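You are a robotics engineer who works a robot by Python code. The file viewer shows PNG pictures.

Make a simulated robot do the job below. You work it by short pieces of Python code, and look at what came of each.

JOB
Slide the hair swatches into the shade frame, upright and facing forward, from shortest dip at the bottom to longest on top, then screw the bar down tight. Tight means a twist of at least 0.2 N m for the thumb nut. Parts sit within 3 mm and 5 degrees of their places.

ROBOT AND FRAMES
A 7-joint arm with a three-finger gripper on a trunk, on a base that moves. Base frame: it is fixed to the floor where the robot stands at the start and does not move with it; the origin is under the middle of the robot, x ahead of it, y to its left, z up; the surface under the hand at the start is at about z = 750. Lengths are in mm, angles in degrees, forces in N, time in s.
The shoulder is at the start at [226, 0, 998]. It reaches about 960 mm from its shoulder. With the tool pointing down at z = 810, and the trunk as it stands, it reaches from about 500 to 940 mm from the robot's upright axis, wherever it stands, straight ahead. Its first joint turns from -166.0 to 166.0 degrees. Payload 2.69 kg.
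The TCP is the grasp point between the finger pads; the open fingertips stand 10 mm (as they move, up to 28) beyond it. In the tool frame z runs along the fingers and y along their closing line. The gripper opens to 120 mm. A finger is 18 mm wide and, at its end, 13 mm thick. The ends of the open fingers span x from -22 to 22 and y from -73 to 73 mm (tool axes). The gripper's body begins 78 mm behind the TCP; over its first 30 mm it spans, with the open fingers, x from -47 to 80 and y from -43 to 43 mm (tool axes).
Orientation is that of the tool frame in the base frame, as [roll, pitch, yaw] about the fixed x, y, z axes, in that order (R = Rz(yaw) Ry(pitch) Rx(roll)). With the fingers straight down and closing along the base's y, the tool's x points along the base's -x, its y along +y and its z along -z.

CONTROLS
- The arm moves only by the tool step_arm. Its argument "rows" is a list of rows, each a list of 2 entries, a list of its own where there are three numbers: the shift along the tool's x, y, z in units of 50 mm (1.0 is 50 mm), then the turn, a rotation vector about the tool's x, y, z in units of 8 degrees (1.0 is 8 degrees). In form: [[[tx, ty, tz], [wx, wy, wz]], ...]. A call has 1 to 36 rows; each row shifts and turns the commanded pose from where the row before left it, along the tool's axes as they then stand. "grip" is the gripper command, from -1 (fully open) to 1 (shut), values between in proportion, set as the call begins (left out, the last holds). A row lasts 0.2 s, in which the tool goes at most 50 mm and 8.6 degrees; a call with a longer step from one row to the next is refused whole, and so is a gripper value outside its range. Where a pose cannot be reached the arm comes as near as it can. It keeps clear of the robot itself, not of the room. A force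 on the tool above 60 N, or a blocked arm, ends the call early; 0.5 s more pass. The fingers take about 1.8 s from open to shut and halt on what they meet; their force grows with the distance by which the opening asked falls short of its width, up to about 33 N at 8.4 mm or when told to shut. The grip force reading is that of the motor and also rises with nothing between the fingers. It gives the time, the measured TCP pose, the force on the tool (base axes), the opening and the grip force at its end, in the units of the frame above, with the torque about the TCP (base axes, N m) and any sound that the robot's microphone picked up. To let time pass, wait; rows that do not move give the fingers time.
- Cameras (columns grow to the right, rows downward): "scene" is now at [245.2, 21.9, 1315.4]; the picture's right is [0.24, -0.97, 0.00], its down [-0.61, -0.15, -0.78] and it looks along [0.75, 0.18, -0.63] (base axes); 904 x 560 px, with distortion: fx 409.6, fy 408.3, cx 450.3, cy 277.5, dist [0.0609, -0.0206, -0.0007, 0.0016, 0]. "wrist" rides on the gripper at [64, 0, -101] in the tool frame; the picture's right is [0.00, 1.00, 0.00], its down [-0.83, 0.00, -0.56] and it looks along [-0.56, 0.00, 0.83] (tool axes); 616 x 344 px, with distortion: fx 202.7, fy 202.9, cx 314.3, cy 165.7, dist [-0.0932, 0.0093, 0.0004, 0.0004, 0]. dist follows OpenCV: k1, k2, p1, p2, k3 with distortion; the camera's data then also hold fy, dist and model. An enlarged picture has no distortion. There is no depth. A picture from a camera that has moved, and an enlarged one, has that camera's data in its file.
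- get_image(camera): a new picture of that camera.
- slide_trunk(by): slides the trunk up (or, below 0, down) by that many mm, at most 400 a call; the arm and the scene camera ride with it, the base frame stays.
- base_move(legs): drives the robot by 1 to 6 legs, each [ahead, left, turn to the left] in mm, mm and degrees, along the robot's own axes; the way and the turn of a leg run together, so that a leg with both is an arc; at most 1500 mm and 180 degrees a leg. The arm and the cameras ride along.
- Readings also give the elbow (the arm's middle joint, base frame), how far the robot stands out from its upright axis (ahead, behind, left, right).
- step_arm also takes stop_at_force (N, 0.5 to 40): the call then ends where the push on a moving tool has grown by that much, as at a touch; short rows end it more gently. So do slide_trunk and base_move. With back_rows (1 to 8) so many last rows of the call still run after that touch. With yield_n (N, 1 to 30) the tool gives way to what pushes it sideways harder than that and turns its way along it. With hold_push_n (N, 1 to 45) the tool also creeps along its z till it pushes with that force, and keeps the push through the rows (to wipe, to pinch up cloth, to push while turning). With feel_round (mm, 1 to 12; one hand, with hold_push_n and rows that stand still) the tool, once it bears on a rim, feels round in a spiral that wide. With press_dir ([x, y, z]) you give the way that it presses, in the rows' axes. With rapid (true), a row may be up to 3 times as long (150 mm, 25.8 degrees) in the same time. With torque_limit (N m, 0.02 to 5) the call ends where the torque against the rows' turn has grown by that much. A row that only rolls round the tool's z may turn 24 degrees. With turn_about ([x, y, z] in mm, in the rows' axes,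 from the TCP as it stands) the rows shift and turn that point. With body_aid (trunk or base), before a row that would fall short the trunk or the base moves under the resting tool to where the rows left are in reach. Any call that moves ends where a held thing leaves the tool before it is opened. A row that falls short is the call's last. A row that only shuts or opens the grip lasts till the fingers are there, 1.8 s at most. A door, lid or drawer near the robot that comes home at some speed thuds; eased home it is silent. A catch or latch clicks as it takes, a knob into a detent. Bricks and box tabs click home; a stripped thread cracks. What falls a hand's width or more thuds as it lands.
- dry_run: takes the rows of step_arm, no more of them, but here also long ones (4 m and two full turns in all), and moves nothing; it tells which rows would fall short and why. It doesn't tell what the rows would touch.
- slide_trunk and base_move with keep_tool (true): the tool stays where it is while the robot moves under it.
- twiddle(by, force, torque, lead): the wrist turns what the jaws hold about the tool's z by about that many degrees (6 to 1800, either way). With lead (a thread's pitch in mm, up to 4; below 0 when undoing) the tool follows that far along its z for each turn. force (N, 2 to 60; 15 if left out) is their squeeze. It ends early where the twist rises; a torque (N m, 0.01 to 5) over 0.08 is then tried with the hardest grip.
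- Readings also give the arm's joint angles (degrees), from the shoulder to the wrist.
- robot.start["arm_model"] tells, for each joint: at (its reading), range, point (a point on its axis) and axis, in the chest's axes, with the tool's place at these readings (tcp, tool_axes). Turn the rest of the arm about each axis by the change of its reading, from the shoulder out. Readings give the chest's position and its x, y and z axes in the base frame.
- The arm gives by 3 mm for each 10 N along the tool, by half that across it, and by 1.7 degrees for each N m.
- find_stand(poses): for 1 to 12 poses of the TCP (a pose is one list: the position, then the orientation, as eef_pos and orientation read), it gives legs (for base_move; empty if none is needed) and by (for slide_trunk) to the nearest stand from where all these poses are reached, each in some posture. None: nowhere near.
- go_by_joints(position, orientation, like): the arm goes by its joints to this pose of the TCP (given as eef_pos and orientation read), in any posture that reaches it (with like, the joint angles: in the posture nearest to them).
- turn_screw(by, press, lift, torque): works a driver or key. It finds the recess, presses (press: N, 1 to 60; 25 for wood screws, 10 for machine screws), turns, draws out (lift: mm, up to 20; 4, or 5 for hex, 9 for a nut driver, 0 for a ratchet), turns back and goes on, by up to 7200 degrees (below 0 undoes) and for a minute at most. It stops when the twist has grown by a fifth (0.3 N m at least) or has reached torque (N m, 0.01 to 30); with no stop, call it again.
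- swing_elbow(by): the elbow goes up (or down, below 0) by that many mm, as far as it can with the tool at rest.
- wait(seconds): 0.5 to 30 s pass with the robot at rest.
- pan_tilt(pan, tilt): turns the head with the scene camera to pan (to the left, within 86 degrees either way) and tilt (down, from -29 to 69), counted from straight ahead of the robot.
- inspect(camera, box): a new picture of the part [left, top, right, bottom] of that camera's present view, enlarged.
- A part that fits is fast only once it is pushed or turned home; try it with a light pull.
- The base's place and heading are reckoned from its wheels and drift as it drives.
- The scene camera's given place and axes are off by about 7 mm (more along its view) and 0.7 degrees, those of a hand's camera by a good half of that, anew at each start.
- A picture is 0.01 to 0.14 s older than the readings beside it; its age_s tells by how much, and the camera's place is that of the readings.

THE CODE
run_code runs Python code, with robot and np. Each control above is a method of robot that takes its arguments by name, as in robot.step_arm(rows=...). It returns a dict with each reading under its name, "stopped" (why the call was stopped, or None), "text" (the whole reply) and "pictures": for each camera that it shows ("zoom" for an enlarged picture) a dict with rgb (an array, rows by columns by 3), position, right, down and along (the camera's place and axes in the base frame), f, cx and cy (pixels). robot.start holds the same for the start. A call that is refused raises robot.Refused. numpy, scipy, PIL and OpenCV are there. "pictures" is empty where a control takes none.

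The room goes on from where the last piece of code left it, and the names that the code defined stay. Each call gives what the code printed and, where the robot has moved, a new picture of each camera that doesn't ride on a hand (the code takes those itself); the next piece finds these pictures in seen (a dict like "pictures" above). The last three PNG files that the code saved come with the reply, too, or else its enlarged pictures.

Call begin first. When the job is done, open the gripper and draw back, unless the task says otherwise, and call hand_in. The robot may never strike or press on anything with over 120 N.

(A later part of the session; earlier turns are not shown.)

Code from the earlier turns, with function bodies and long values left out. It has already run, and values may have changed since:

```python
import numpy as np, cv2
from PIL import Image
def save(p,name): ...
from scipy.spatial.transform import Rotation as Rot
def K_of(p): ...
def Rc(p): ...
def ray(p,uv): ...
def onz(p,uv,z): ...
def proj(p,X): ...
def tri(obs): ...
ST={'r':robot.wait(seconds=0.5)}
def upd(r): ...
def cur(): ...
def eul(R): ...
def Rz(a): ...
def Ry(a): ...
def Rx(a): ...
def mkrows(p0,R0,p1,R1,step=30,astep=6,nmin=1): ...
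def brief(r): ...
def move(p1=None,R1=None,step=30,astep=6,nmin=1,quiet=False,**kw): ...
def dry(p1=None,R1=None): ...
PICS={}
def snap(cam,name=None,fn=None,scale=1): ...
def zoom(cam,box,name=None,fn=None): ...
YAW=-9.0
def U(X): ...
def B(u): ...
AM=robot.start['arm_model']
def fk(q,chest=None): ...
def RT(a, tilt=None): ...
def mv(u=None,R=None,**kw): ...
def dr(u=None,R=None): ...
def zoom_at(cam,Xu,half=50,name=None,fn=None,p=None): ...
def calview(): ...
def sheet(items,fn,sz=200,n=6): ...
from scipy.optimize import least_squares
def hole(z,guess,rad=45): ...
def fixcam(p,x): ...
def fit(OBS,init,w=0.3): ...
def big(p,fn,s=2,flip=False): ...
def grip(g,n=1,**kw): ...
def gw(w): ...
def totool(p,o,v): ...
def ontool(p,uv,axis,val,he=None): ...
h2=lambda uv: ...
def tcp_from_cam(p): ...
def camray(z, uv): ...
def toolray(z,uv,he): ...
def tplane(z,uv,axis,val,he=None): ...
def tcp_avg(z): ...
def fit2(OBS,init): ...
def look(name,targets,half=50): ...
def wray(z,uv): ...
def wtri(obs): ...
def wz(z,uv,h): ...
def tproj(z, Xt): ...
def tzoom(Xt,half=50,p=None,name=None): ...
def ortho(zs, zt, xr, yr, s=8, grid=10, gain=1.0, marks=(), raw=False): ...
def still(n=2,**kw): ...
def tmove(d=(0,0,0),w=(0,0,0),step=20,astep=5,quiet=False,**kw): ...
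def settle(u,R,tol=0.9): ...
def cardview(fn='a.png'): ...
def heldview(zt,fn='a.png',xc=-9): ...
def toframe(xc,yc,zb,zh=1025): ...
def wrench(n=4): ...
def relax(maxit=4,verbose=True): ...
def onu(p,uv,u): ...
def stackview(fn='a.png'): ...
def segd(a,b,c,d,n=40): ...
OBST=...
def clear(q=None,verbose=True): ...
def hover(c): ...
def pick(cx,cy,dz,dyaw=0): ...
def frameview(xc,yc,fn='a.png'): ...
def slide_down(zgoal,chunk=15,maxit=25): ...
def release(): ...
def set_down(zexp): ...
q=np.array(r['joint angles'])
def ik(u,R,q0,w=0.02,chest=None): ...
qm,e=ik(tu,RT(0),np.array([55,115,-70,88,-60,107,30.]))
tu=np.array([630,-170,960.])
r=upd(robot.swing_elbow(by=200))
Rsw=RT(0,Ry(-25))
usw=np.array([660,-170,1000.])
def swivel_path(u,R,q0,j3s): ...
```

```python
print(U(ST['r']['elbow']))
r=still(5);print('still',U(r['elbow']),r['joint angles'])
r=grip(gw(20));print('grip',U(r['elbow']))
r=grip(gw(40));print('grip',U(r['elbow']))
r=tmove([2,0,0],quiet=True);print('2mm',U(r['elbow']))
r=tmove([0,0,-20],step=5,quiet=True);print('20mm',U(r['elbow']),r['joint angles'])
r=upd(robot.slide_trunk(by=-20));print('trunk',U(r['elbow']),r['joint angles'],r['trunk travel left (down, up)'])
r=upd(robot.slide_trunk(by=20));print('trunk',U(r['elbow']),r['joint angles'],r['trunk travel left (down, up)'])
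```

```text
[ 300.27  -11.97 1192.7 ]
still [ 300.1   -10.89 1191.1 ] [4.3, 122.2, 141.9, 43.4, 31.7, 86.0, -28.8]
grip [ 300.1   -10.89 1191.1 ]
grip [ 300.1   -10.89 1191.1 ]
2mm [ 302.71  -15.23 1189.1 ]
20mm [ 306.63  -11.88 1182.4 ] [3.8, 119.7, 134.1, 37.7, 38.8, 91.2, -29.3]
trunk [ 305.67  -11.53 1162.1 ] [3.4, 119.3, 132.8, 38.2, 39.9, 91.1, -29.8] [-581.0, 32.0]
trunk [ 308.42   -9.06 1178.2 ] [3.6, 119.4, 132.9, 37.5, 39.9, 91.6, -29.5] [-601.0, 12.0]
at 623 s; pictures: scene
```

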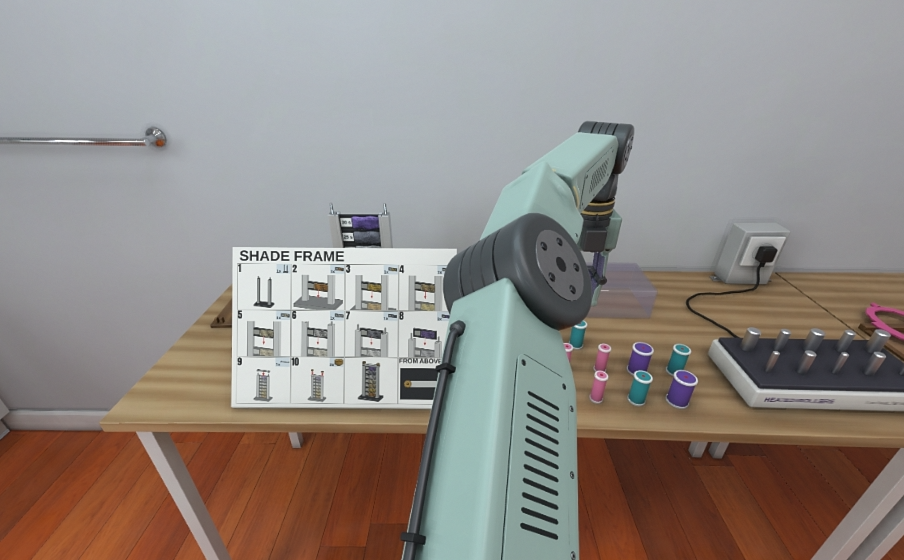

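```python
def ik3(u,R,j3,q0,chest=None):
    rg=np.array(AM['range'])
    def res(x):
        p,Rq,pts,ax=fk(x,chest)
        return np.r_[p-B(u),Rot.from_matrix(R.T@Rq).as_rotvec(degrees=True)*5,(x[2]-j3)*0.05]
    s=least_squares(res,np.clip(q0,rg[:,0]+.1,rg[:,1]-.1),bounds=(rg[:,0],rg[:,1]));return s.x,np.linalg.norm(s.fun[:6])
def clr(q,chest):
    p,R,pts,ax=fk(q,chest);pts=U(pts);p=U(p)
    L={'upper':(pts[1],pts[3]),'fore':(pts[3],pts[5]),'hand':(pts[5],p+(pts[5]-p)*0.35)}
    out={(l,o):segd(*L[l],*np.array(OBST[o],float)) for l in L for o in OBST}
    return [(k,round(v)) for k,v in sorted(out.items(),key=lambda kv:kv[1])[:2]],pts[3].round(0)
for ub in [130,170]:
  for vb in [-150,-250,-320]:
    ch=(B([ub+126,vb,1030]),Rz(YAW))
    for j3 in [95,140]:
        q,e=ik3([935,47,778],RT(16),j3,[-50,110,j3,60,70,80,-20],ch);print(ub,vb,j3,q.round(0),round(e,1),clr(q,ch))
```

```text
130 -150 95 [-56.  92.  95.  76.  87.  86. -35.] 0.0 ([(('fore', 'sheet top'), 16), (('fore', 'sheet right'), 65)], array([ 584.,  131., 1039.]))
130 -150 140 [-42. 119. 140.  76.  41.  58. -21.] 0.0 ([(('fore', 'sheet top'), 105), (('fore', 'sheet right'), 106)], array([ 615.,   53., 1181.]))
130 -250 95 [-58.  91.  95.  63.  87.  86. -20.] 0.0 ([(('fore', 'sheet top'), 13), (('fore', 'sheet right'), 13)], array([ 574.,   38., 1035.]))
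130 -250 140 [-47. 114. 140.  63.  41.  64.  -9.] 0.0 ([(('fore', 'sheet top'), 91), (('fore', 'sheet right'), 91)], array([ 606.,  -17., 1149.]))
130 -320 95 [-56.  91.  95.  48.  86.  87.  -8.] 0.0 ([(('fore', 'sheet top'), 46), (('fore', 'sheet right'), 46)], array([ 584.,  -40., 1031.]))
130 -320 140 [-48. 108. 140.  48.  41.  70.   1.] 0.0 ([(('fore', 'sheet top'), 93), (('fore', 'sheet right'), 93)], array([ 610.,  -76., 1113.]))
170 -150 95 [-63.  92.  95.  86.  87.  85. -39.] 0.0 ([(('fore', 'sheet top'), 18), (('fore', 'sheet right'), 80)], array([ 591.,  154., 1042.]))
170 -150 140 [-46. 124. 140.  86.  42.  53. -23.] 0.0 ([(('fore', 'sheet top'), 122), (('fore', 'sheet right'), 123)], array([ 630.,   61., 1208.]))
170 -250 95 [-66.  92.  95.  75.  87.  86. -24.] 0.0 ([(('fore', 'sheet top'), 15), (('fore', 'sheet right'), 26)], array([ 575.,   64., 1039.]))
170 -250 140 [-52. 119. 140.  75.  41.  59. -11.] 0.0 ([(('fore', 'sheet top'), 106), (('fore', 'sheet right'), 106)], array([ 617.,   -6., 1178.]))
170 -320 95 [-65.  91.  95.  62.  87.  86. -13.] 0.0 ([(('fore', 'sheet top'), 28), (('fore', 'sheet right'), 28)], array([ 578.,   -8., 1035.]))
170 -320 140 [-54. 113. 140.  62.  41.  64.  -2.] 0.0 ([(('fore', 'sheet top'), 102), (('fore', 'sheet right'), 102)], array([ 616.,  -58., 1148.]))
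at 623 s; pictures: none, as the robot has not moved
```

```python
mv([500,-60,1100],RT(10),quiet=True)
def base_to(u,v,order='vu'):
    x,y,h=ST['r']['robot x, y, heading'];d=B([u,v,0])-np.array([x,y,0]);l=Rz(h).T@d
    legs=[[0,float(l[1]),0],[float(l[0]),0,0]] if order=='vu' else [[float(l[0]),0,0],[0,float(l[1]),0]]
    legs=[g for g in legs if np.hypot(g[0],g[1])>8]
    r=upd(robot.base_move(legs=legs));brief(r);x,y,h=r['robot x, y, heading'];print('base U',U([x,y,0]),h,'tcp U',U(r['eef_pos']))
base_to(165,-130)
mv([935,20,1090],RT(16));clear()
p,zs=look('wb0',[[938,47,758]],70);big(p,'a.png');big(zs[0],'b.png')
```

```text
t 629.0 pos [866.3, -347.9, 1098.9] ori [179.7, 0.3, 1.4] F [0.4, -0.1, 0.2] M [0.0, 0.04, 0.0] w 39.9 ff 0.0 stop None
base U [ 165.84 -125.3     0.  ] -7.8 tcp U [ 910.06 -208.1  1098.9 ]
t 631.0 pos [925.1, -127.4, 1091.5] ori [180.0, 0.0, 6.7] F [0.5, 0.2, 0.3] M [0.05, 0.01, 0.01] w 39.9 ff 0.0 stop None
    ["joints allow a turn about the tool's z of: [210.0, -130.0]"]
    U [ 933.64   18.89 1091.5 ] q [-51.4, 117.7, 79.8, 67.1, 67.1, 109.0, -36.6] elbowU [ 607.11  109.12 1197.3 ]
   axis distances [(('upper', 'sheet top'), 201), (('upper', 'sheet right'), 203), (('fore', 'sheet top'), 203), (('fore', 'sheet right'), 213)] elbow [ 610.47  108.25 1195.78]
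at 632 s; pictures: scene, a.png, b.png
```

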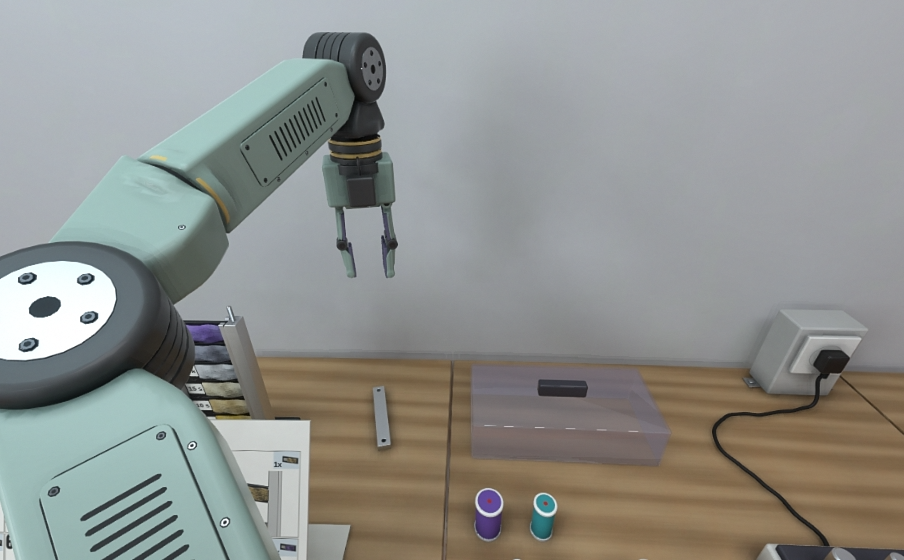

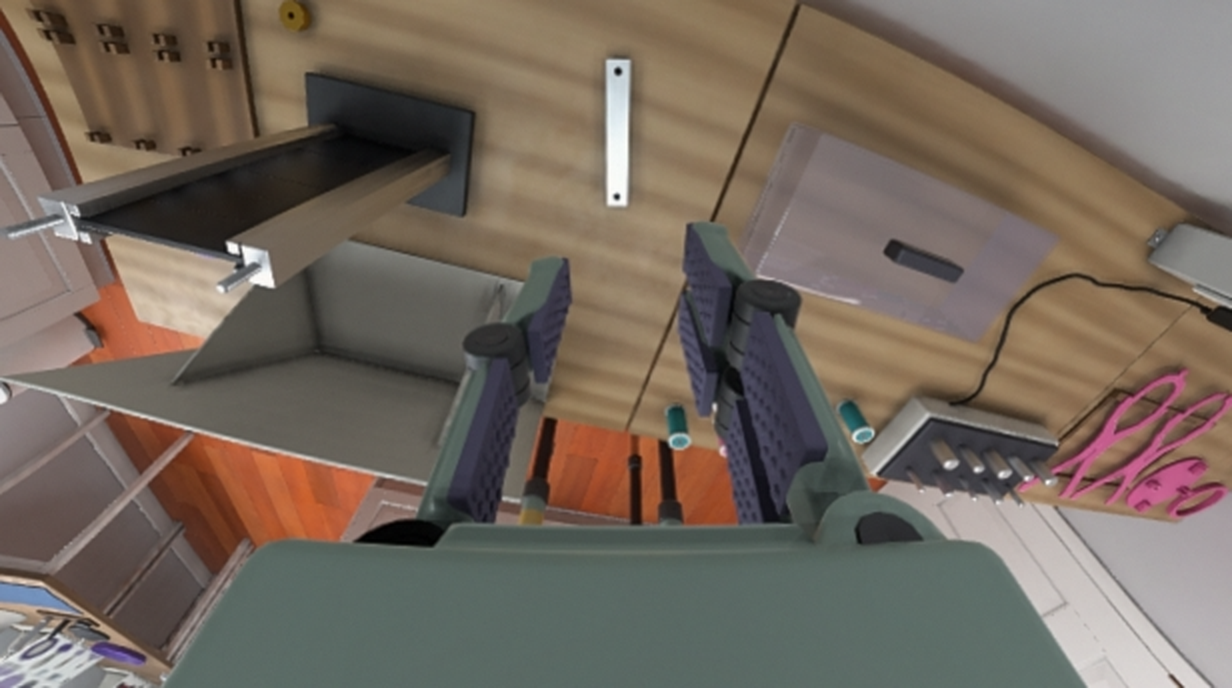

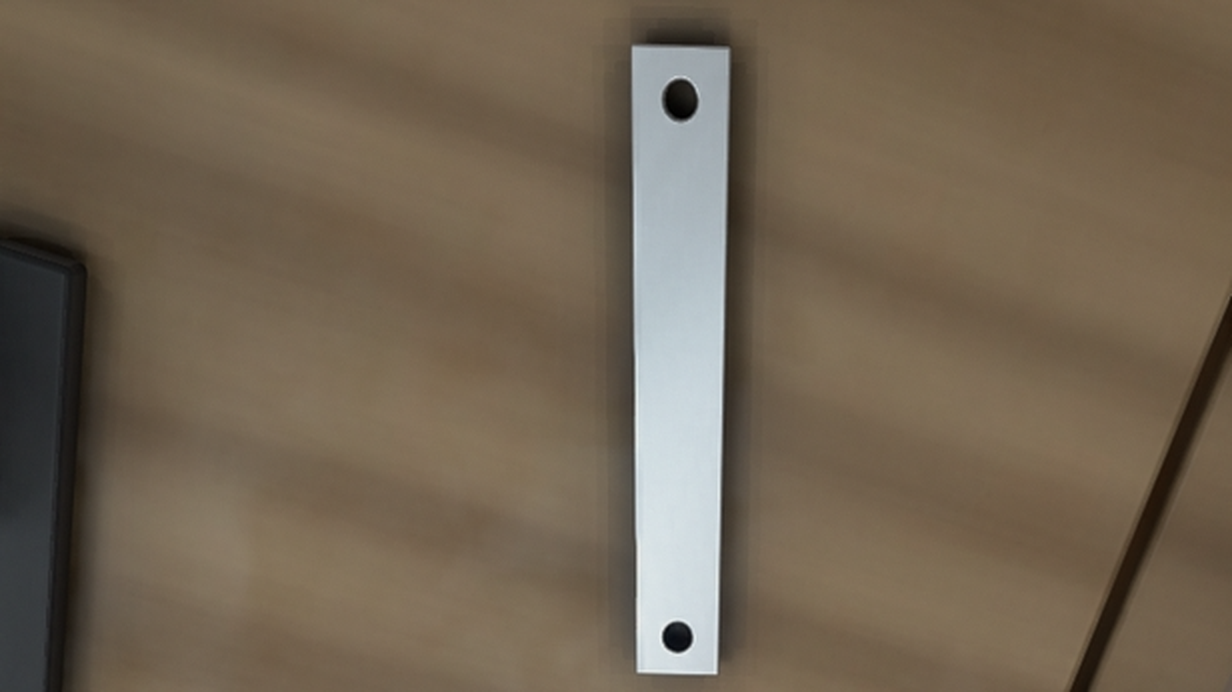

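```python
z=PICS['wb0_0']
for h in [756,758,760]:
    a=wz(z,h2((680.5,99.5)),h);b=wz(z,h2((677.5,637)),h);print(h,a,b,np.linalg.norm(a-b),np.degrees(np.arctan2(*(a-b)[1::-1])))
a=wz(z,h2((680.5,99.5)),758);b=wz(z,h2((677.5,637)),758);BAR=(a+b)/2;BYAW=np.degrees(np.arctan2(*(a-b)[1::-1]))
print('width',np.linalg.norm(wz(z,h2((631,45)),758)-wz(z,h2((730,46)),758)))
p=PICS['wb0'];print('studR',wz(p,h2((222,289)),1041.2),'studL',wz(p,h2((10,234)),1041.2),'nut1',wz(p,h2((293,15)),763))
def armclear():
    c=clear(verbose=False);return min(v for k,v in c.items() if k[0]!='hand')
def safe_move(u,R,step=20,lim=100):
    for i in range(40):
        if armclear()<170:
            upd(robot.swing_elbow(by=80))
        p0,R0=cur();d=B(u)-p0;n=np.linalg.norm(d);c=armclear()
        if c<lim and d[2]<0: print('too near',c);return False
        if n<2.0:return True
        f=min(1,step/n);Ri=R0@Rot.from_rotvec(f*Rot.from_matrix(R0.T@R).as_rotvec()).as_matrix()
        r=move(p0+d*f,Ri,step=20,quiet=True)
        print('  z %.0f clear %.0f -> %.0f'%(r['eef_pos'][2],c,armclear()),r['joint angles'][:3],r['stopped'] or '')
        if r['stopped']:return False
        if f==1:return True
mv([BAR[0],BAR[1],1040],RT(BYAW),grip=gw(44));clear()
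print(safe_move([BAR[0],BAR[1],880],RT(BYAW)))
upd(robot.swing_elbow(by=80));clear()
```

```text
756 [995.89  45.94 756.  ] [881.03  15.05 756.  ] 118.93571958559667 15.053197253620057
758 [995.9  45.9 758. ] [881.56  15.15 758.  ] 118.39342831049129 15.053197253620052
760 [995.9   45.86 760.  ] [882.1   15.25 760.  ] 117.85113703538603 15.053197253620052
width 21.874780328776744
studR [ 869.44  198.69 1041.2 ] studL [ 870.71  312.45 1041.2 ] nut1 [972.24 352.12 763.  ]
t 632.4 pos [934.0, -115.2, 1037.9] ori [179.8, 0.1, 6.2] F [0.4, 0.1, -1.1] M [0.0, 0.01, 0.02] w 44.1 ff 0.0 stop None
    ["joints allow a turn about the tool's z of: [210.0, -140.0]"]
    U [ 940.52   32.33 1037.9 ] q [-53.9, 113.5, 81.7, 72.1, 69.3, 104.4, -36.7] elbowU [ 610.41  129.18 1169.6 ]
   axis distances [(('fore', 'sheet top'), 178), (('upper', 'sheet top'), 184), (('fore', 'sheet right'), 193), (('upper', 'sheet right'), 194)] elbow [ 607.38  127.62 1171.17]
  z 1016 clear 178 -> 168 [-54.8, 112.0, 82.5] 
  z 998 clear 213 -> 198 [-55.6, 120.7, 95.8] 
  z 978 clear 198 -> 178 [-56.5, 116.8, 93.1] 
  z 958 clear 178 -> 159 [-56.8, 112.8, 91.3] 
  z 937 clear 187 -> 171 [-56.1, 118.9, 100.9] 
  z 917 clear 171 -> 150 [-56.5, 114.7, 98.9] 
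  z 897 clear 174 -> 156 [-55.1, 119.4, 107.6] 
  z 883 clear 168 -> 153 [-54.0, 120.5, 111.3] 
True
   axis distances [(('fore', 'sheet top'), 159), (('fore', 'sheet right'), 164), (('fore', 'postR'), 184), (('hand', 'postR'), 189)] elbow [ 598.07  110.94 1208.62]
at 642 s; pictures: scene
```

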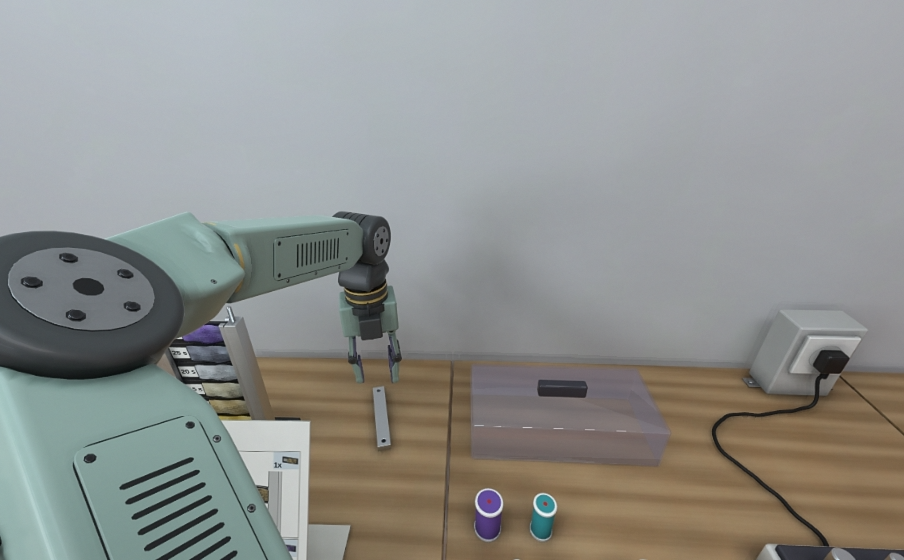

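```python
print(safe_move([BAR[0],BAR[1],803],RT(BYAW)))
upd(robot.swing_elbow(by=80));clear();still(2,grip=gw(36));still(2);brief(ST['r'])
def barview(zt,fn='a.png',xc=0):
    p=snap('wrist');p['Rb']=Rc(p)
    zs=[tzoom([x+xc,0,zt],70,p) for x in (55,10,-50)]
    o=ortho([p]+zs,zt,(-75,75),(-25,25),s=8,gain=1.2,marks=[(x+xc,0) for x in(-59,0,59)]+[(x+xc,y) for x in(-69,69) for y in(-11,11)])
    Image.fromarray(np.rot90(o)).save(fn);return p,zs
zt=tcp_avg(snap('wrist'))[0][2]-759;print(zt)
barview(zt);
```

```text
z 861 clear 159 -> 144 [-53.0, 120.5, 114.3] 
  z 842 clear 153 -> 135 [-51.8, 120.1, 117.4] 
  z 824 clear 143 -> 129 [-50.3, 120.7, 121.4] 
  z 802 clear 136 -> 120 [-48.8, 120.2, 124.7] 
  z 806 clear 127 -> 128 [-46.6, 123.0, 129.5] 
True
   axis distances [(('fore', 'sheet top'), 129), (('fore', 'sheet right'), 132), (('fore', 'postR'), 164), (('hand', 'postR'), 187)] elbow [ 621.9    90.42 1204.23]
t 651.2 pos [932.8, -114.3, 805.4] ori [-179.8, 0.1, 5.7] F [-0.3, -0.3, -0.5] M [0.0, -0.03, 0.0] w 36.3 ff 0.2 stop None
    ['mean force: [-0.06, 0.32, 0.11]', "joints allow a turn about the tool's z of: [210.0, -140.0]"]
45.63088183607715
at 651 s; pictures: scene, a.png
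```

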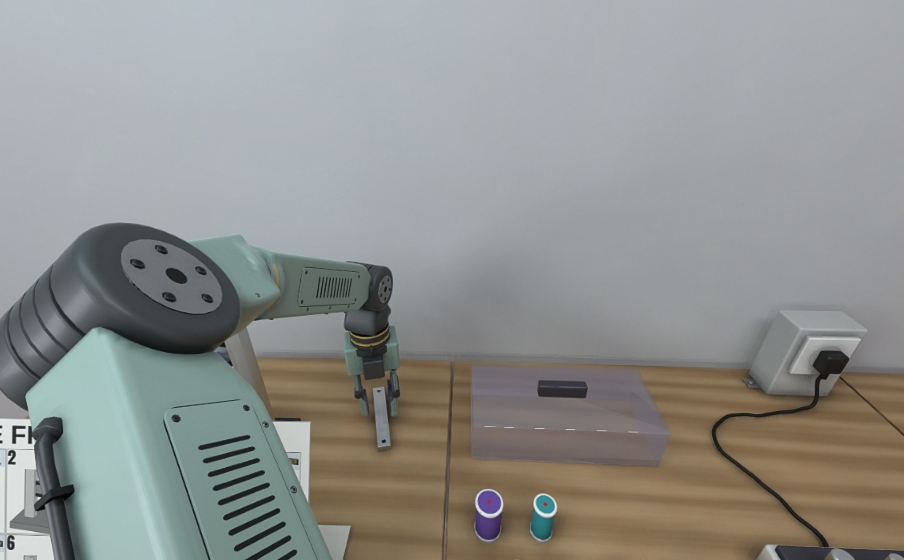

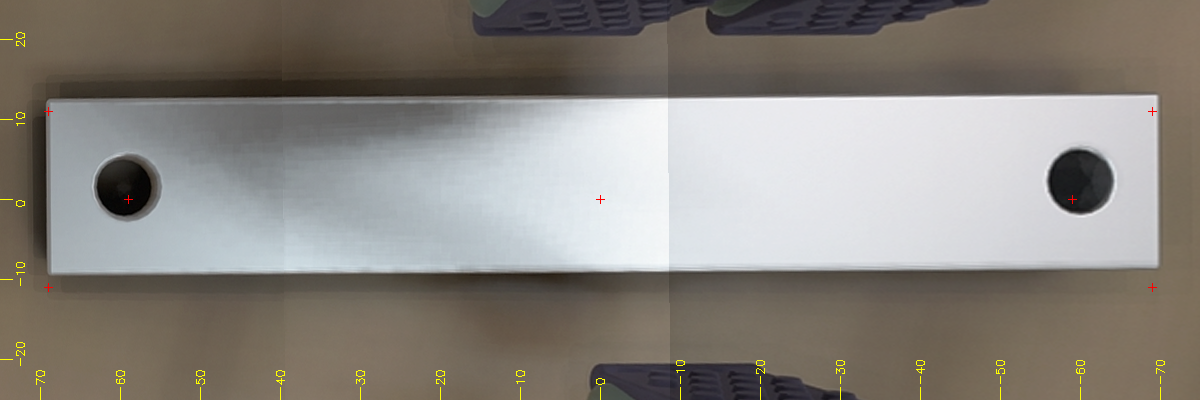

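```python
r=tmove([0,1.9,12],[0,0,-0.4],quiet=True);clear()
upd(robot.swing_elbow(by=60));clear()
dz=cur()[0][2]-779.5;print(dz)
r=tmove([0,0,dz],step=5,stop_at_force=3);clear()
r=grip(gw(25));brief(r)
r=grip(gw(18));brief(r)
r=grip(1);r=still(3);brief(r);clear()
barview(19);
```

```text
axis distances [(('fore', 'sheet top'), 123), (('fore', 'sheet right'), 126), (('fore', 'postR'), 162), (('hand', 'postR'), 188)] elbow [ 624.91   94.68 1197.33]
   axis distances [(('fore', 'sheet top'), 125), (('fore', 'sheet right'), 127), (('fore', 'postR'), 165), (('hand', 'postR'), 189)] elbow [ 626.87   85.85 1202.28]
14.5
t 653.9 pos [932.6, -115.1, 777.2] ori [-180.0, 0.0, 6.1] F [-0.3, -0.8, 0.4] M [-0.03, -0.02, 0.03] w 36.3 ff 0.2 stop stopped in row 3: the force on the tool changed by as much as was asked; the commanded pose now lies on the row's line, as far along as the tool got
    ["joints allow a turn about the tool's z of: [210.0, -140.0]", "stopped in row 3: the force on the tool changed by as much as was asked; the commanded pose now lies on the row's line, as far along as the tool got"]
    U [939.12  32.21 777.2 ]
   axis distances [(('fore', 'sheet top'), 111), (('fore', 'sheet right'), 116), (('fore', 'postR'), 157), (('upper', 'sheet top'), 184)] elbow [ 626.67  101.14 1183.7 ]
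t 654.7 pos [932.8, -115.3, 778.3] ori [-180.0, 0.0, 6.1] F [-0.1, -0.8, 0.3] M [0.0, 0.0, 0.02] w 25.4 ff 0.1 stop None
    ['mean force: [0.04, 0.08, 0.07]', "joints allow a turn about the tool's z of: [210.0, -140.0]"]
t 655.5 pos [932.7, -115.4, 778.3] ori [-179.9, 0.0, 6.1] F [1.4, -0.1, 1.3] M [0.01, 0.09, -0.01] w 22.0 ff 13.1 stop None
    ['mean force: [-0.25, -0.06, 0.23]', "joints allow a turn about the tool's z of: [210.0, -140.0]"]
t 656.8 pos [932.7, -115.4, 778.3] ori [-179.9, 0.0, 6.1] F [0.3, 0.0, 0.0] M [0.04, -0.05, -0.01] w 22.0 ff 31.3 stop None
    ['mean force: [-0.04, 0.13, 0.41]', "joints allow a turn about the tool's z of: [210.0, -140.0]"]
   axis distances [(('fore', 'sheet top'), 111), (('fore', 'sheet right'), 116), (('fore', 'postR'), 157), (('upper', 'sheet top'), 183)] elbow [ 627.24  100.93 1183.13]
at 657 s; pictures: scene, a.png
```

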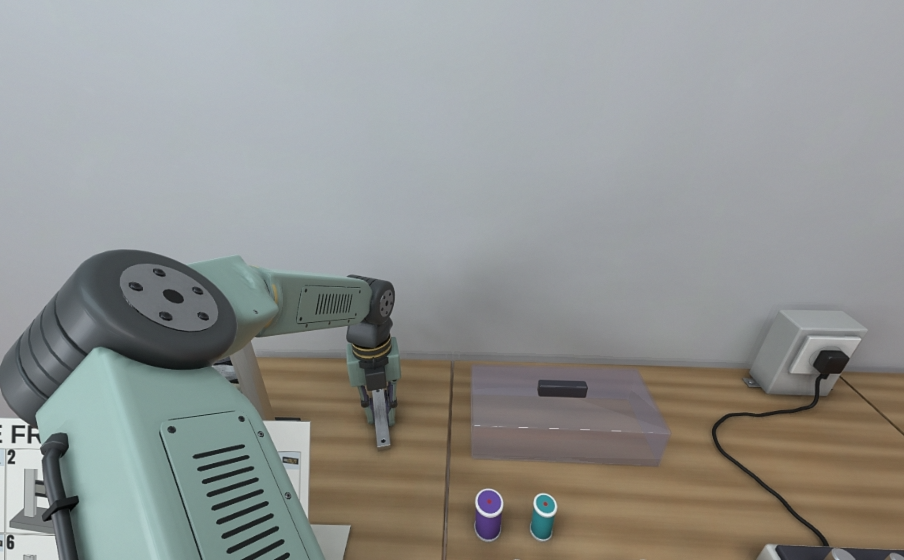

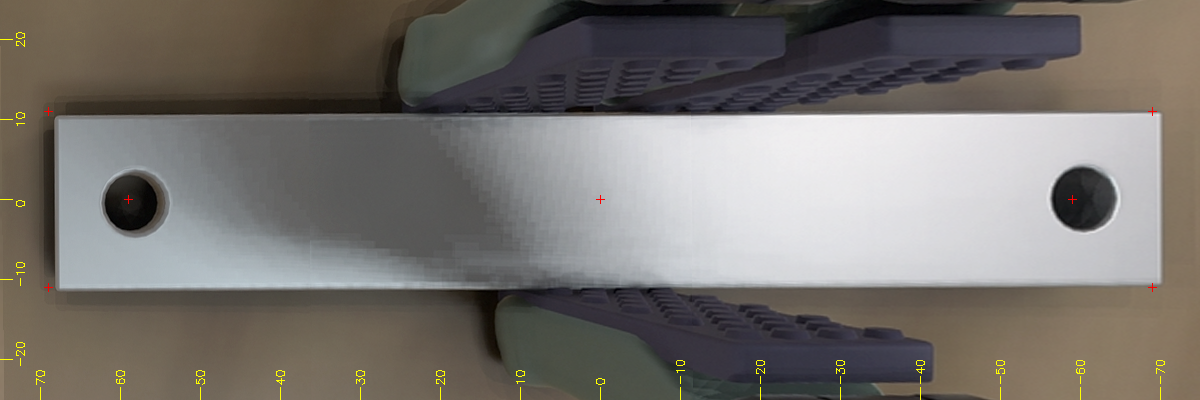

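```python
r=tmove([0,0,-12],step=12);clear()
u=U(cur()[0])
print(safe_move([u[0],u[1],980],RT(BYAW)))
mv([u[0],u[1],1100],RT(BYAW),step=20);clear()
still(2);barview(18.4);
```

```text
t 657.5 pos [931.3, -114.6, 790.2] ori [-179.9, 0.0, 6.1] F [-0.3, 0.1, -0.1] M [0.0, 0.02, 0.01] w 22.0 ff 31.8 stop None
    ["joints allow a turn about the tool's z of: [210.0, -140.0]"]
    U [937.76  32.5  790.2 ]
   axis distances [(('fore', 'sheet top'), 115), (('fore', 'sheet right'), 120), (('fore', 'postR'), 158), (('upper', 'sheet top'), 188)] elbow [ 622.61  103.72 1186.2 ]
  z 811 clear 125 -> 133 [-46.1, 124.0, 130.3] 
  z 832 clear 134 -> 141 [-48.5, 124.2, 125.7] 
  z 851 clear 141 -> 149 [-50.3, 124.1, 121.8] 
  z 872 clear 149 -> 158 [-51.4, 124.3, 118.7] 
  z 891 clear 158 -> 167 [-52.7, 124.5, 115.5] 
  z 912 clear 167 -> 173 [-54.1, 123.3, 110.9] 
  z 931 clear 173 -> 179 [-55.4, 122.4, 106.3] 
  z 952 clear 179 -> 183 [-56.1, 121.0, 102.0] 
  z 971 clear 183 -> 186 [-56.5, 119.7, 97.8] 
  z 980 clear 186 -> 187 [-56.3, 119.0, 96.0] 
True
t 670.4 pos [930.5, -116.2, 1099.8] ori [180.0, 0.1, 6.2] F [-0.2, 0.0, -0.4] M [-0.03, 0.0, 0.0] w 22.0 ff 32.0 stop None
    ["joints allow a turn about the tool's z of: [200.0, -140.0]"]
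    U [ 937.22   30.79 1099.8 ] q [-51.6, 121.5, 85.1, 64.5, 62.6, 106.9, -32.4] elbowU [ 601.12  100.88 1215.  ]
   axis distances [(('upper', 'sheet top'), 216), (('upper', 'sheet right'), 217), (('fore', 'sheet top'), 222), (('fore', 'sheet right'), 229)] elbow [ 602.73  101.36 1213.78]
at 671 s; pictures: scene, a.png
```

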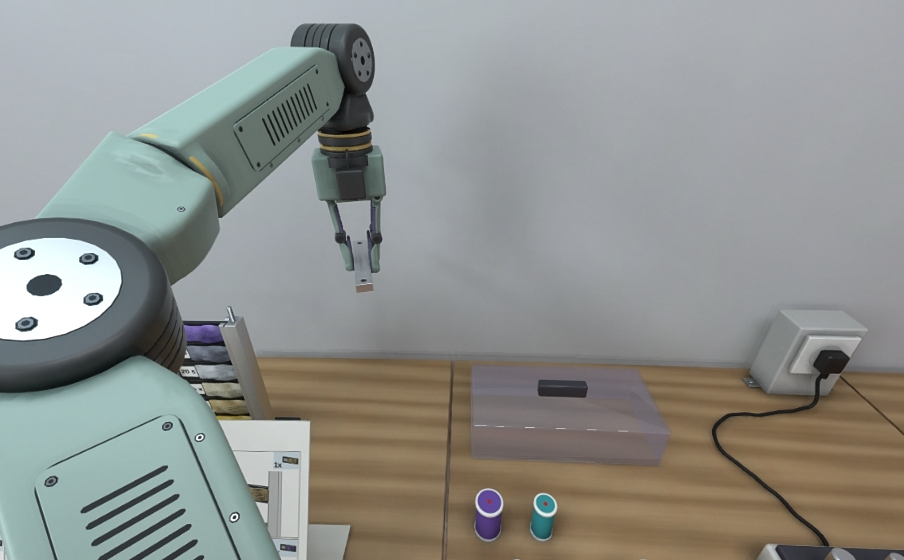

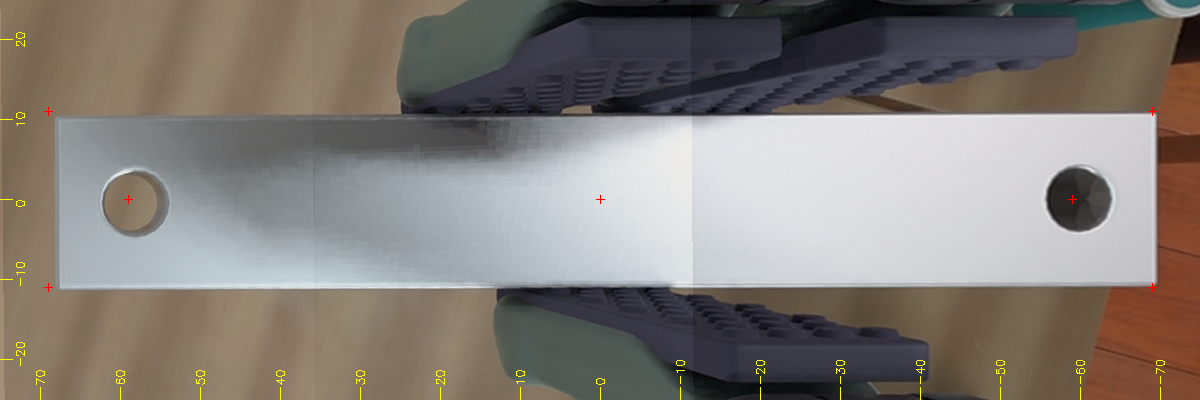

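```python
for ub,vb in [(130,480),(165,480),(165,540),(165,600),(130,600)]:
    ch=(B([ub+126,vb,1028]),Rz(YAW));print('base',ub,vb)
    for n,u,a,j3 in [('nut1',[972,361,778],0,94),('nut1',[972,361,778],0,130),('nut2',[716,527,778],0,94),('studR',[869,206,1075],0,78),('bar',[869,265,1080],-90,78)]:
        q,e=ik3(u,RT(a),j3,[-50,110,j3,60,70,80,-20],ch);print('  ',n,q.round(0),round(e,1),clr(q,ch))
```

```text
base 130 480
   nut1 [-24.  91.  94.  71.  88.  87. -46.] 0.0 ([(('fore', 'postL'), 95), (('fore', 'sheet top'), 102)], array([ 698.,  597., 1033.]))
   nut1 [-15. 113. 130.  71.  51.  65. -38.] 0.0 ([(('fore', 'postL'), 87), (('hand', 'postL'), 110)], array([ 691.,  544., 1148.]))
   nut2 [-73.  93.  94. 131.  90.  85. -58.] 0.0 ([(('fore', 'sheet top'), 71), (('fore', 'sheet left'), 71)], array([ 497.,  813., 1046.]))
   studR [ -7. 113.  78.  64.  73. 110. -63.] 0.0 ([(('hand', 'postR'), 115), (('upper', 'sheet top'), 159)], array([ 685.,  488., 1177.]))
   bar [-17. 115.  78.  71.  69. 108.  30.] 0.0 ([(('hand', 'postR'), 134), (('hand', 'postL'), 134)], array([ 674.,  542., 1189.]))
base 165 480
   nut1 [-29.  92.  94.  81.  88.  86. -52.] 0.0 ([(('fore', 'postL'), 100), (('hand', 'postL'), 110)], array([ 723.,  623., 1035.]))
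   nut1 [-18. 117. 130.  81.  52.  60. -42.] 0.0 ([(('fore', 'postL'), 92), (('hand', 'postL'), 110)], array([ 713.,  558., 1172.]))
   nut2 [-77.  93.  94. 137.  91.  85. -60.] 0.0 ([(('fore', 'sheet top'), 71), (('fore', 'sheet left'), 71)], array([ 509.,  822., 1046.]))
   studR [-11. 115.  78.  73.  68. 108. -68.] 0.0 ([(('hand', 'postR'), 115), (('upper', 'sheet top'), 158)], array([ 714.,  509., 1189.]))
   bar [-21. 118.  78.  80.  63. 105.  25.] 0.0 ([(('hand', 'postR'), 134), (('hand', 'postL'), 134)], array([ 696.,  562., 1205.]))
base 165 540
   nut1 [-21.  91.  94.  77.  88.  86. -55.] 0.0 ([(('fore', 'postL'), 103), (('hand', 'postL'), 110)], array([ 739.,  637., 1034.]))
   nut1 [-11. 115. 130.  77.  51.  62. -46.] 0.0 ([(('fore', 'postL'), 96), (('hand', 'postL'), 110)], array([ 725.,  579., 1162.]))
   nut2 [-66.  93.  94. 138.  91.  85. -71.] 0.0 ([(('fore', 'sheet top'), 71), (('fore', 'sheet left'), 71)], array([ 567.,  855., 1045.]))
   studR [ -0. 113.  78.  64.  73. 110. -69.] 0.0 ([(('hand', 'postR'), 115), (('upper', 'sheet top'), 152)], array([ 719.,  507., 1177.]))
   bar [-11. 116.  78.  73.  68. 108.  22.] 0.0 ([(('hand', 'postR'), 134), (('hand', 'postL'), 134)], array([ 712.,  567., 1191.]))
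base 165 600
   nut1 [-13.  91.  94.  71.  88.  87. -58.] 0.0 ([(('fore', 'postL'), 104), (('hand', 'postL'), 110)], array([ 750.,  646., 1033.]))
   nut1 [ -4. 113. 130.  71.  51.  65. -49.] 0.0 ([(('fore', 'postL'), 99), (('hand', 'postL'), 110)], array([ 732.,  596., 1148.]))
   nut2 [-55.  93.  94. 136.  91.  85. -81.] 0.0 ([(('fore', 'sheet top'), 71), (('fore', 'sheet left'), 71)], array([ 625.,  875., 1046.]))
   studR [ 12. 112.  78.  51.  80. 112. -67.] 0.0 ([(('hand', 'postR'), 115), (('upper', 'sheet top'), 149)], array([ 708.,  497., 1167.]))
   bar [  0. 114.  78.  63.  73. 111.  21.] 0.0 ([(('hand', 'postR'), 134), (('hand', 'postL'), 134)], array([ 718.,  564., 1179.]))
base 130 600
   nut1 [ -8.  91.  94.  59.  87.  87. -51.] 0.0 ([(('fore', 'postL'), 99), (('hand', 'postL'), 110)], array([ 717.,  617., 1031.]))
   nut1 [ -1. 109. 130.  59.  51.  69. -44.] 0.0 ([(('fore', 'postL'), 94), (('hand', 'postL'), 110)], array([ 705.,  579., 1122.]))
   nut2 [-53.  93.  94. 130.  90.  85. -77.] 0.0 ([(('fore', 'sheet top'), 71), (('fore', 'sheet left'), 71)], array([ 599.,  868., 1045.]))
   studR [ 18. 111.  78.  36.  86. 114. -57.] 0.0 ([(('hand', 'postR'), 115), (('upper', 'sheet top'), 154)], array([ 663.,  464., 1163.]))
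   bar [  5. 112.  78.  53.  79. 113.  28.] 0.0 ([(('hand', 'postR'), 134), (('hand', 'postL'), 134)], array([ 683.,  539., 1171.]))
at 671 s; pictures: none, as the robot has not moved
```

```python
mv([930,-40,1105],RT(-40),quiet=True,step=20)
base_to(165,535)
upd(robot.pan_tilt(pan=-25,tilt=30))
mv([905,262,1100],RT(-90),step=20);clear()
p,zs=look('wb1',[[869,315,1030],[869,200,1030]],70);big(p,'a.png');big(zs[0],'b.png');big(zs[1],'c.png')
```

```text
t 679.7 pos [1018.9, 493.4, 1105.2] ori [-179.6, -0.2, -49.7] F [0.3, -1.3, -1.1] M [0.0, -0.01, 0.0] w 22.0 ff 31.2 stop None
base U [161.32 571.88   0.  ] -8.2 tcp U [ 929.17  646.72 1105.2 ]
t 685.5 pos [933.2, 117.5, 1100.1] ori [-179.9, 0.0, -99.1] F [-0.4, 0.9, -0.9] M [0.01, 0.02, 0.02] w 22.0 ff 31.8 stop None
    ["joints allow a turn about the tool's z of: [140.0, -200.0]"]
    U [ 903.33  262.04 1100.1 ] q [1.6, 118.0, 84.0, 53.5, 70.0, 110.6, 30.7] elbowU [ 705.67  529.41 1195.3 ]
   axis distances [(('hand', 'postR'), 154), (('hand', 'postL'), 156), (('upper', 'sheet top'), 180), (('upper', 'sheet left'), 180)] elbow [ 704.8   532.37 1195.92]
at 686 s; pictures: scene, a.png, b.png, c.png
```

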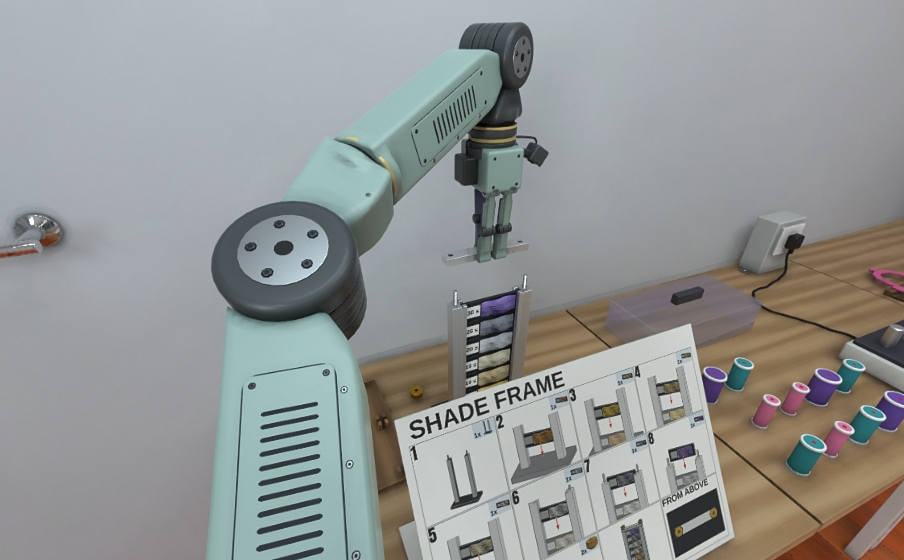

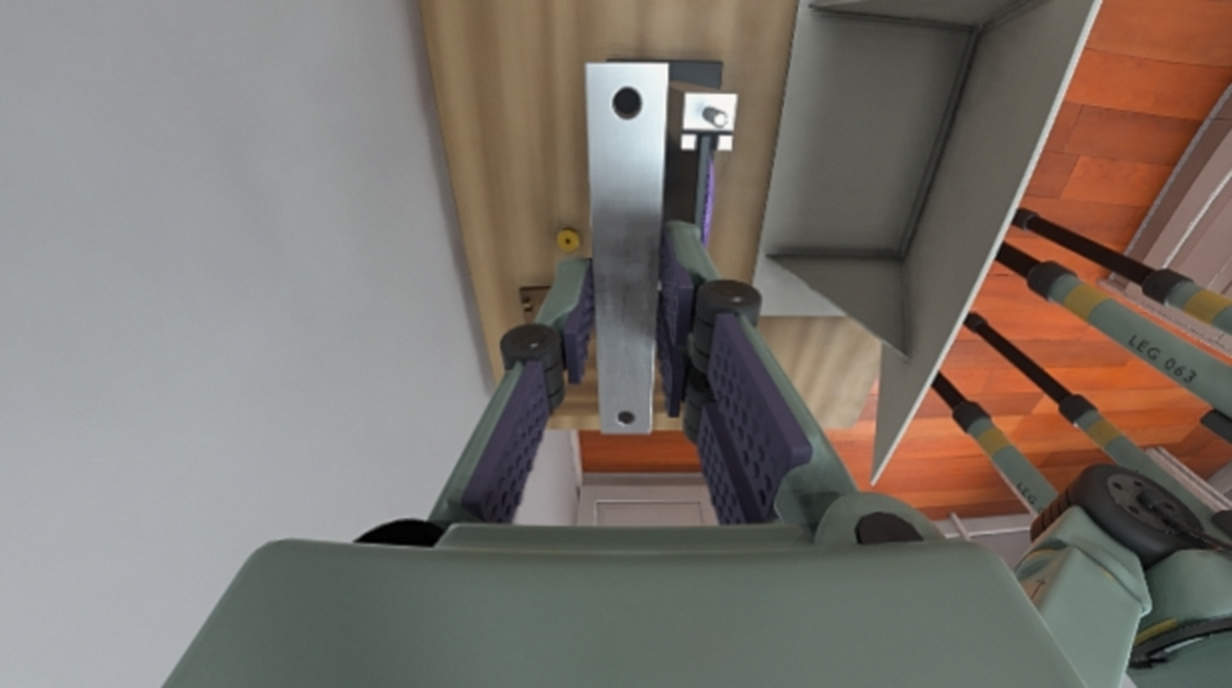

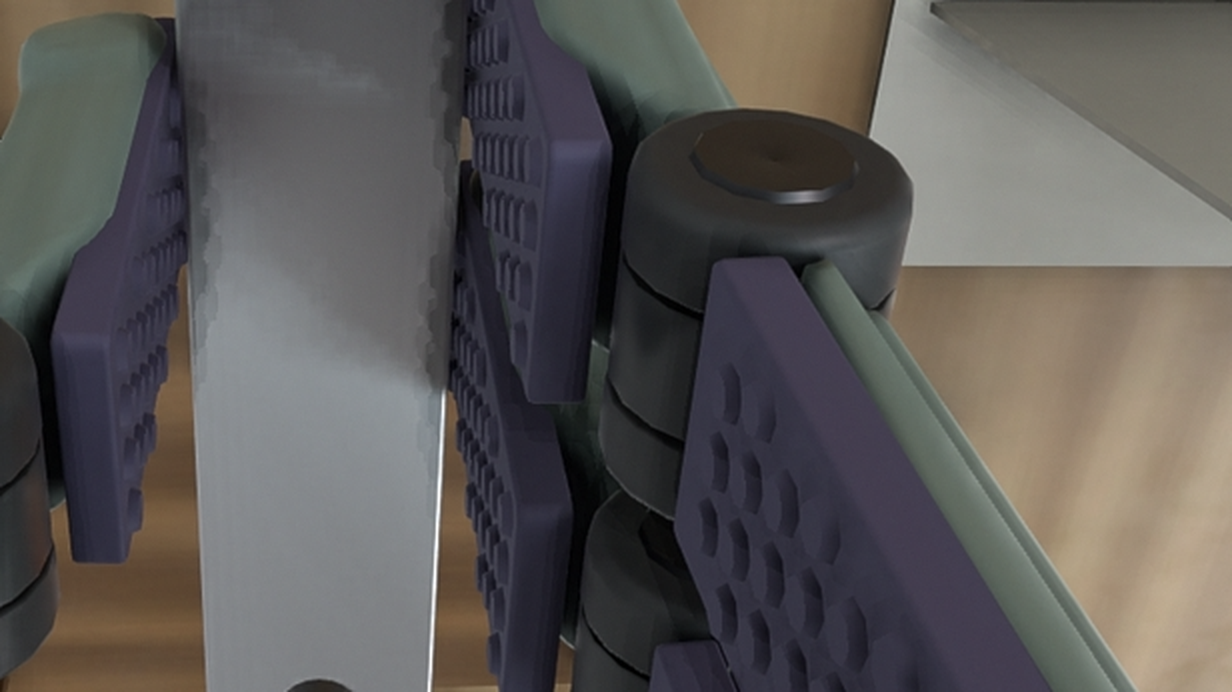

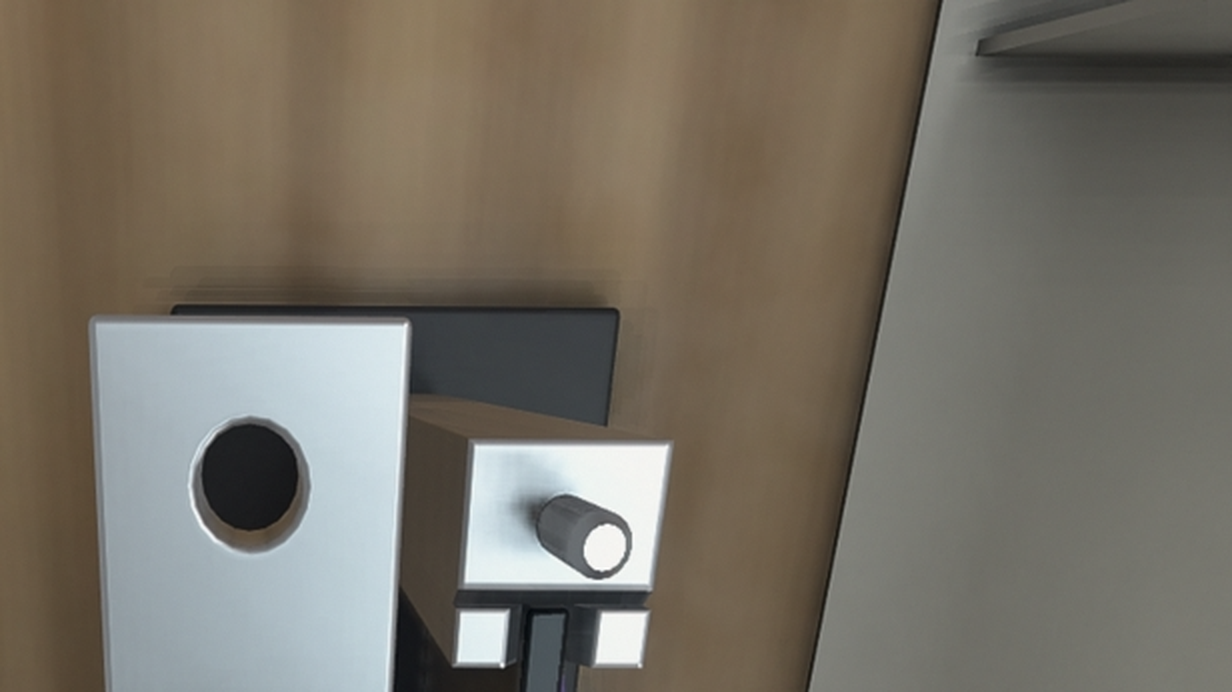

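```python
z=PICS['wb1_1'];print('studR',wz(z,h2((604,547)),1041.2),'corners',wz(z,h2((467,438)),1017),wz(z,h2((674,440)),1017))
print('base edge',wz(z,h2((176,305)),763),wz(z,h2((617,308)),763))
p=PICS['wb1'];zn=zoom_at('wrist',[972,361,763],50,p=p);zn['Rb']=Rc(p);big(zn,'c.png');PICS['wb1n']=zn
mv([838,300,1095],RT(-90),step=15)
p,zs=look('wb2',[[869,322,1030],[869,205,1030]],60);big(p,'a.png')
mv([902,372,1095],RT(-90),step=15)
p,zs=look('wb3',[[869,322,1030]],60);big(zs[0],'b.png')
```

```text
studR [ 868.44  211.42 1041.2 ] corners [ 879.47  203.48 1017.  ] [ 857.23  203.47 1017.  ]
base edge [920.97 186.32 763.  ] [813.79 186.   763.  ]
t 687.5 pos [874.8, 167.4, 1096.5] ori [-180.0, 0.0, -99.1] F [-0.6, 0.5, -0.8] M [0.01, 0.01, 0.03] w 22.0 ff 32.0 stop None
    ["joints allow a turn about the tool's z of: [150.0, -190.0]"]
    U [ 837.84  302.19 1096.5 ] q [-13.0, 119.1, 76.4, 77.4, 63.3, 107.9, 18.7] elbowU [ 698.42  610.37 1204.8 ]
t 690.0 pos [950.9, 226.7, 1095.2] ori [179.8, 0.1, -98.7] F [0.8, -0.9, -0.7] M [-0.01, 0.03, -0.03] w 22.0 ff 32.2 stop None
    ["joints allow a turn about the tool's z of: [140.0, -200.0]"]
    U [ 903.73  372.66 1095.2 ] q [-17.9, 117.1, 77.4, 70.1, 67.2, 109.8, 31.2] elbowU [ 702.76  641.13 1194.2 ]
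at 691 s; pictures: scene, c.png, a.png, b.png
```

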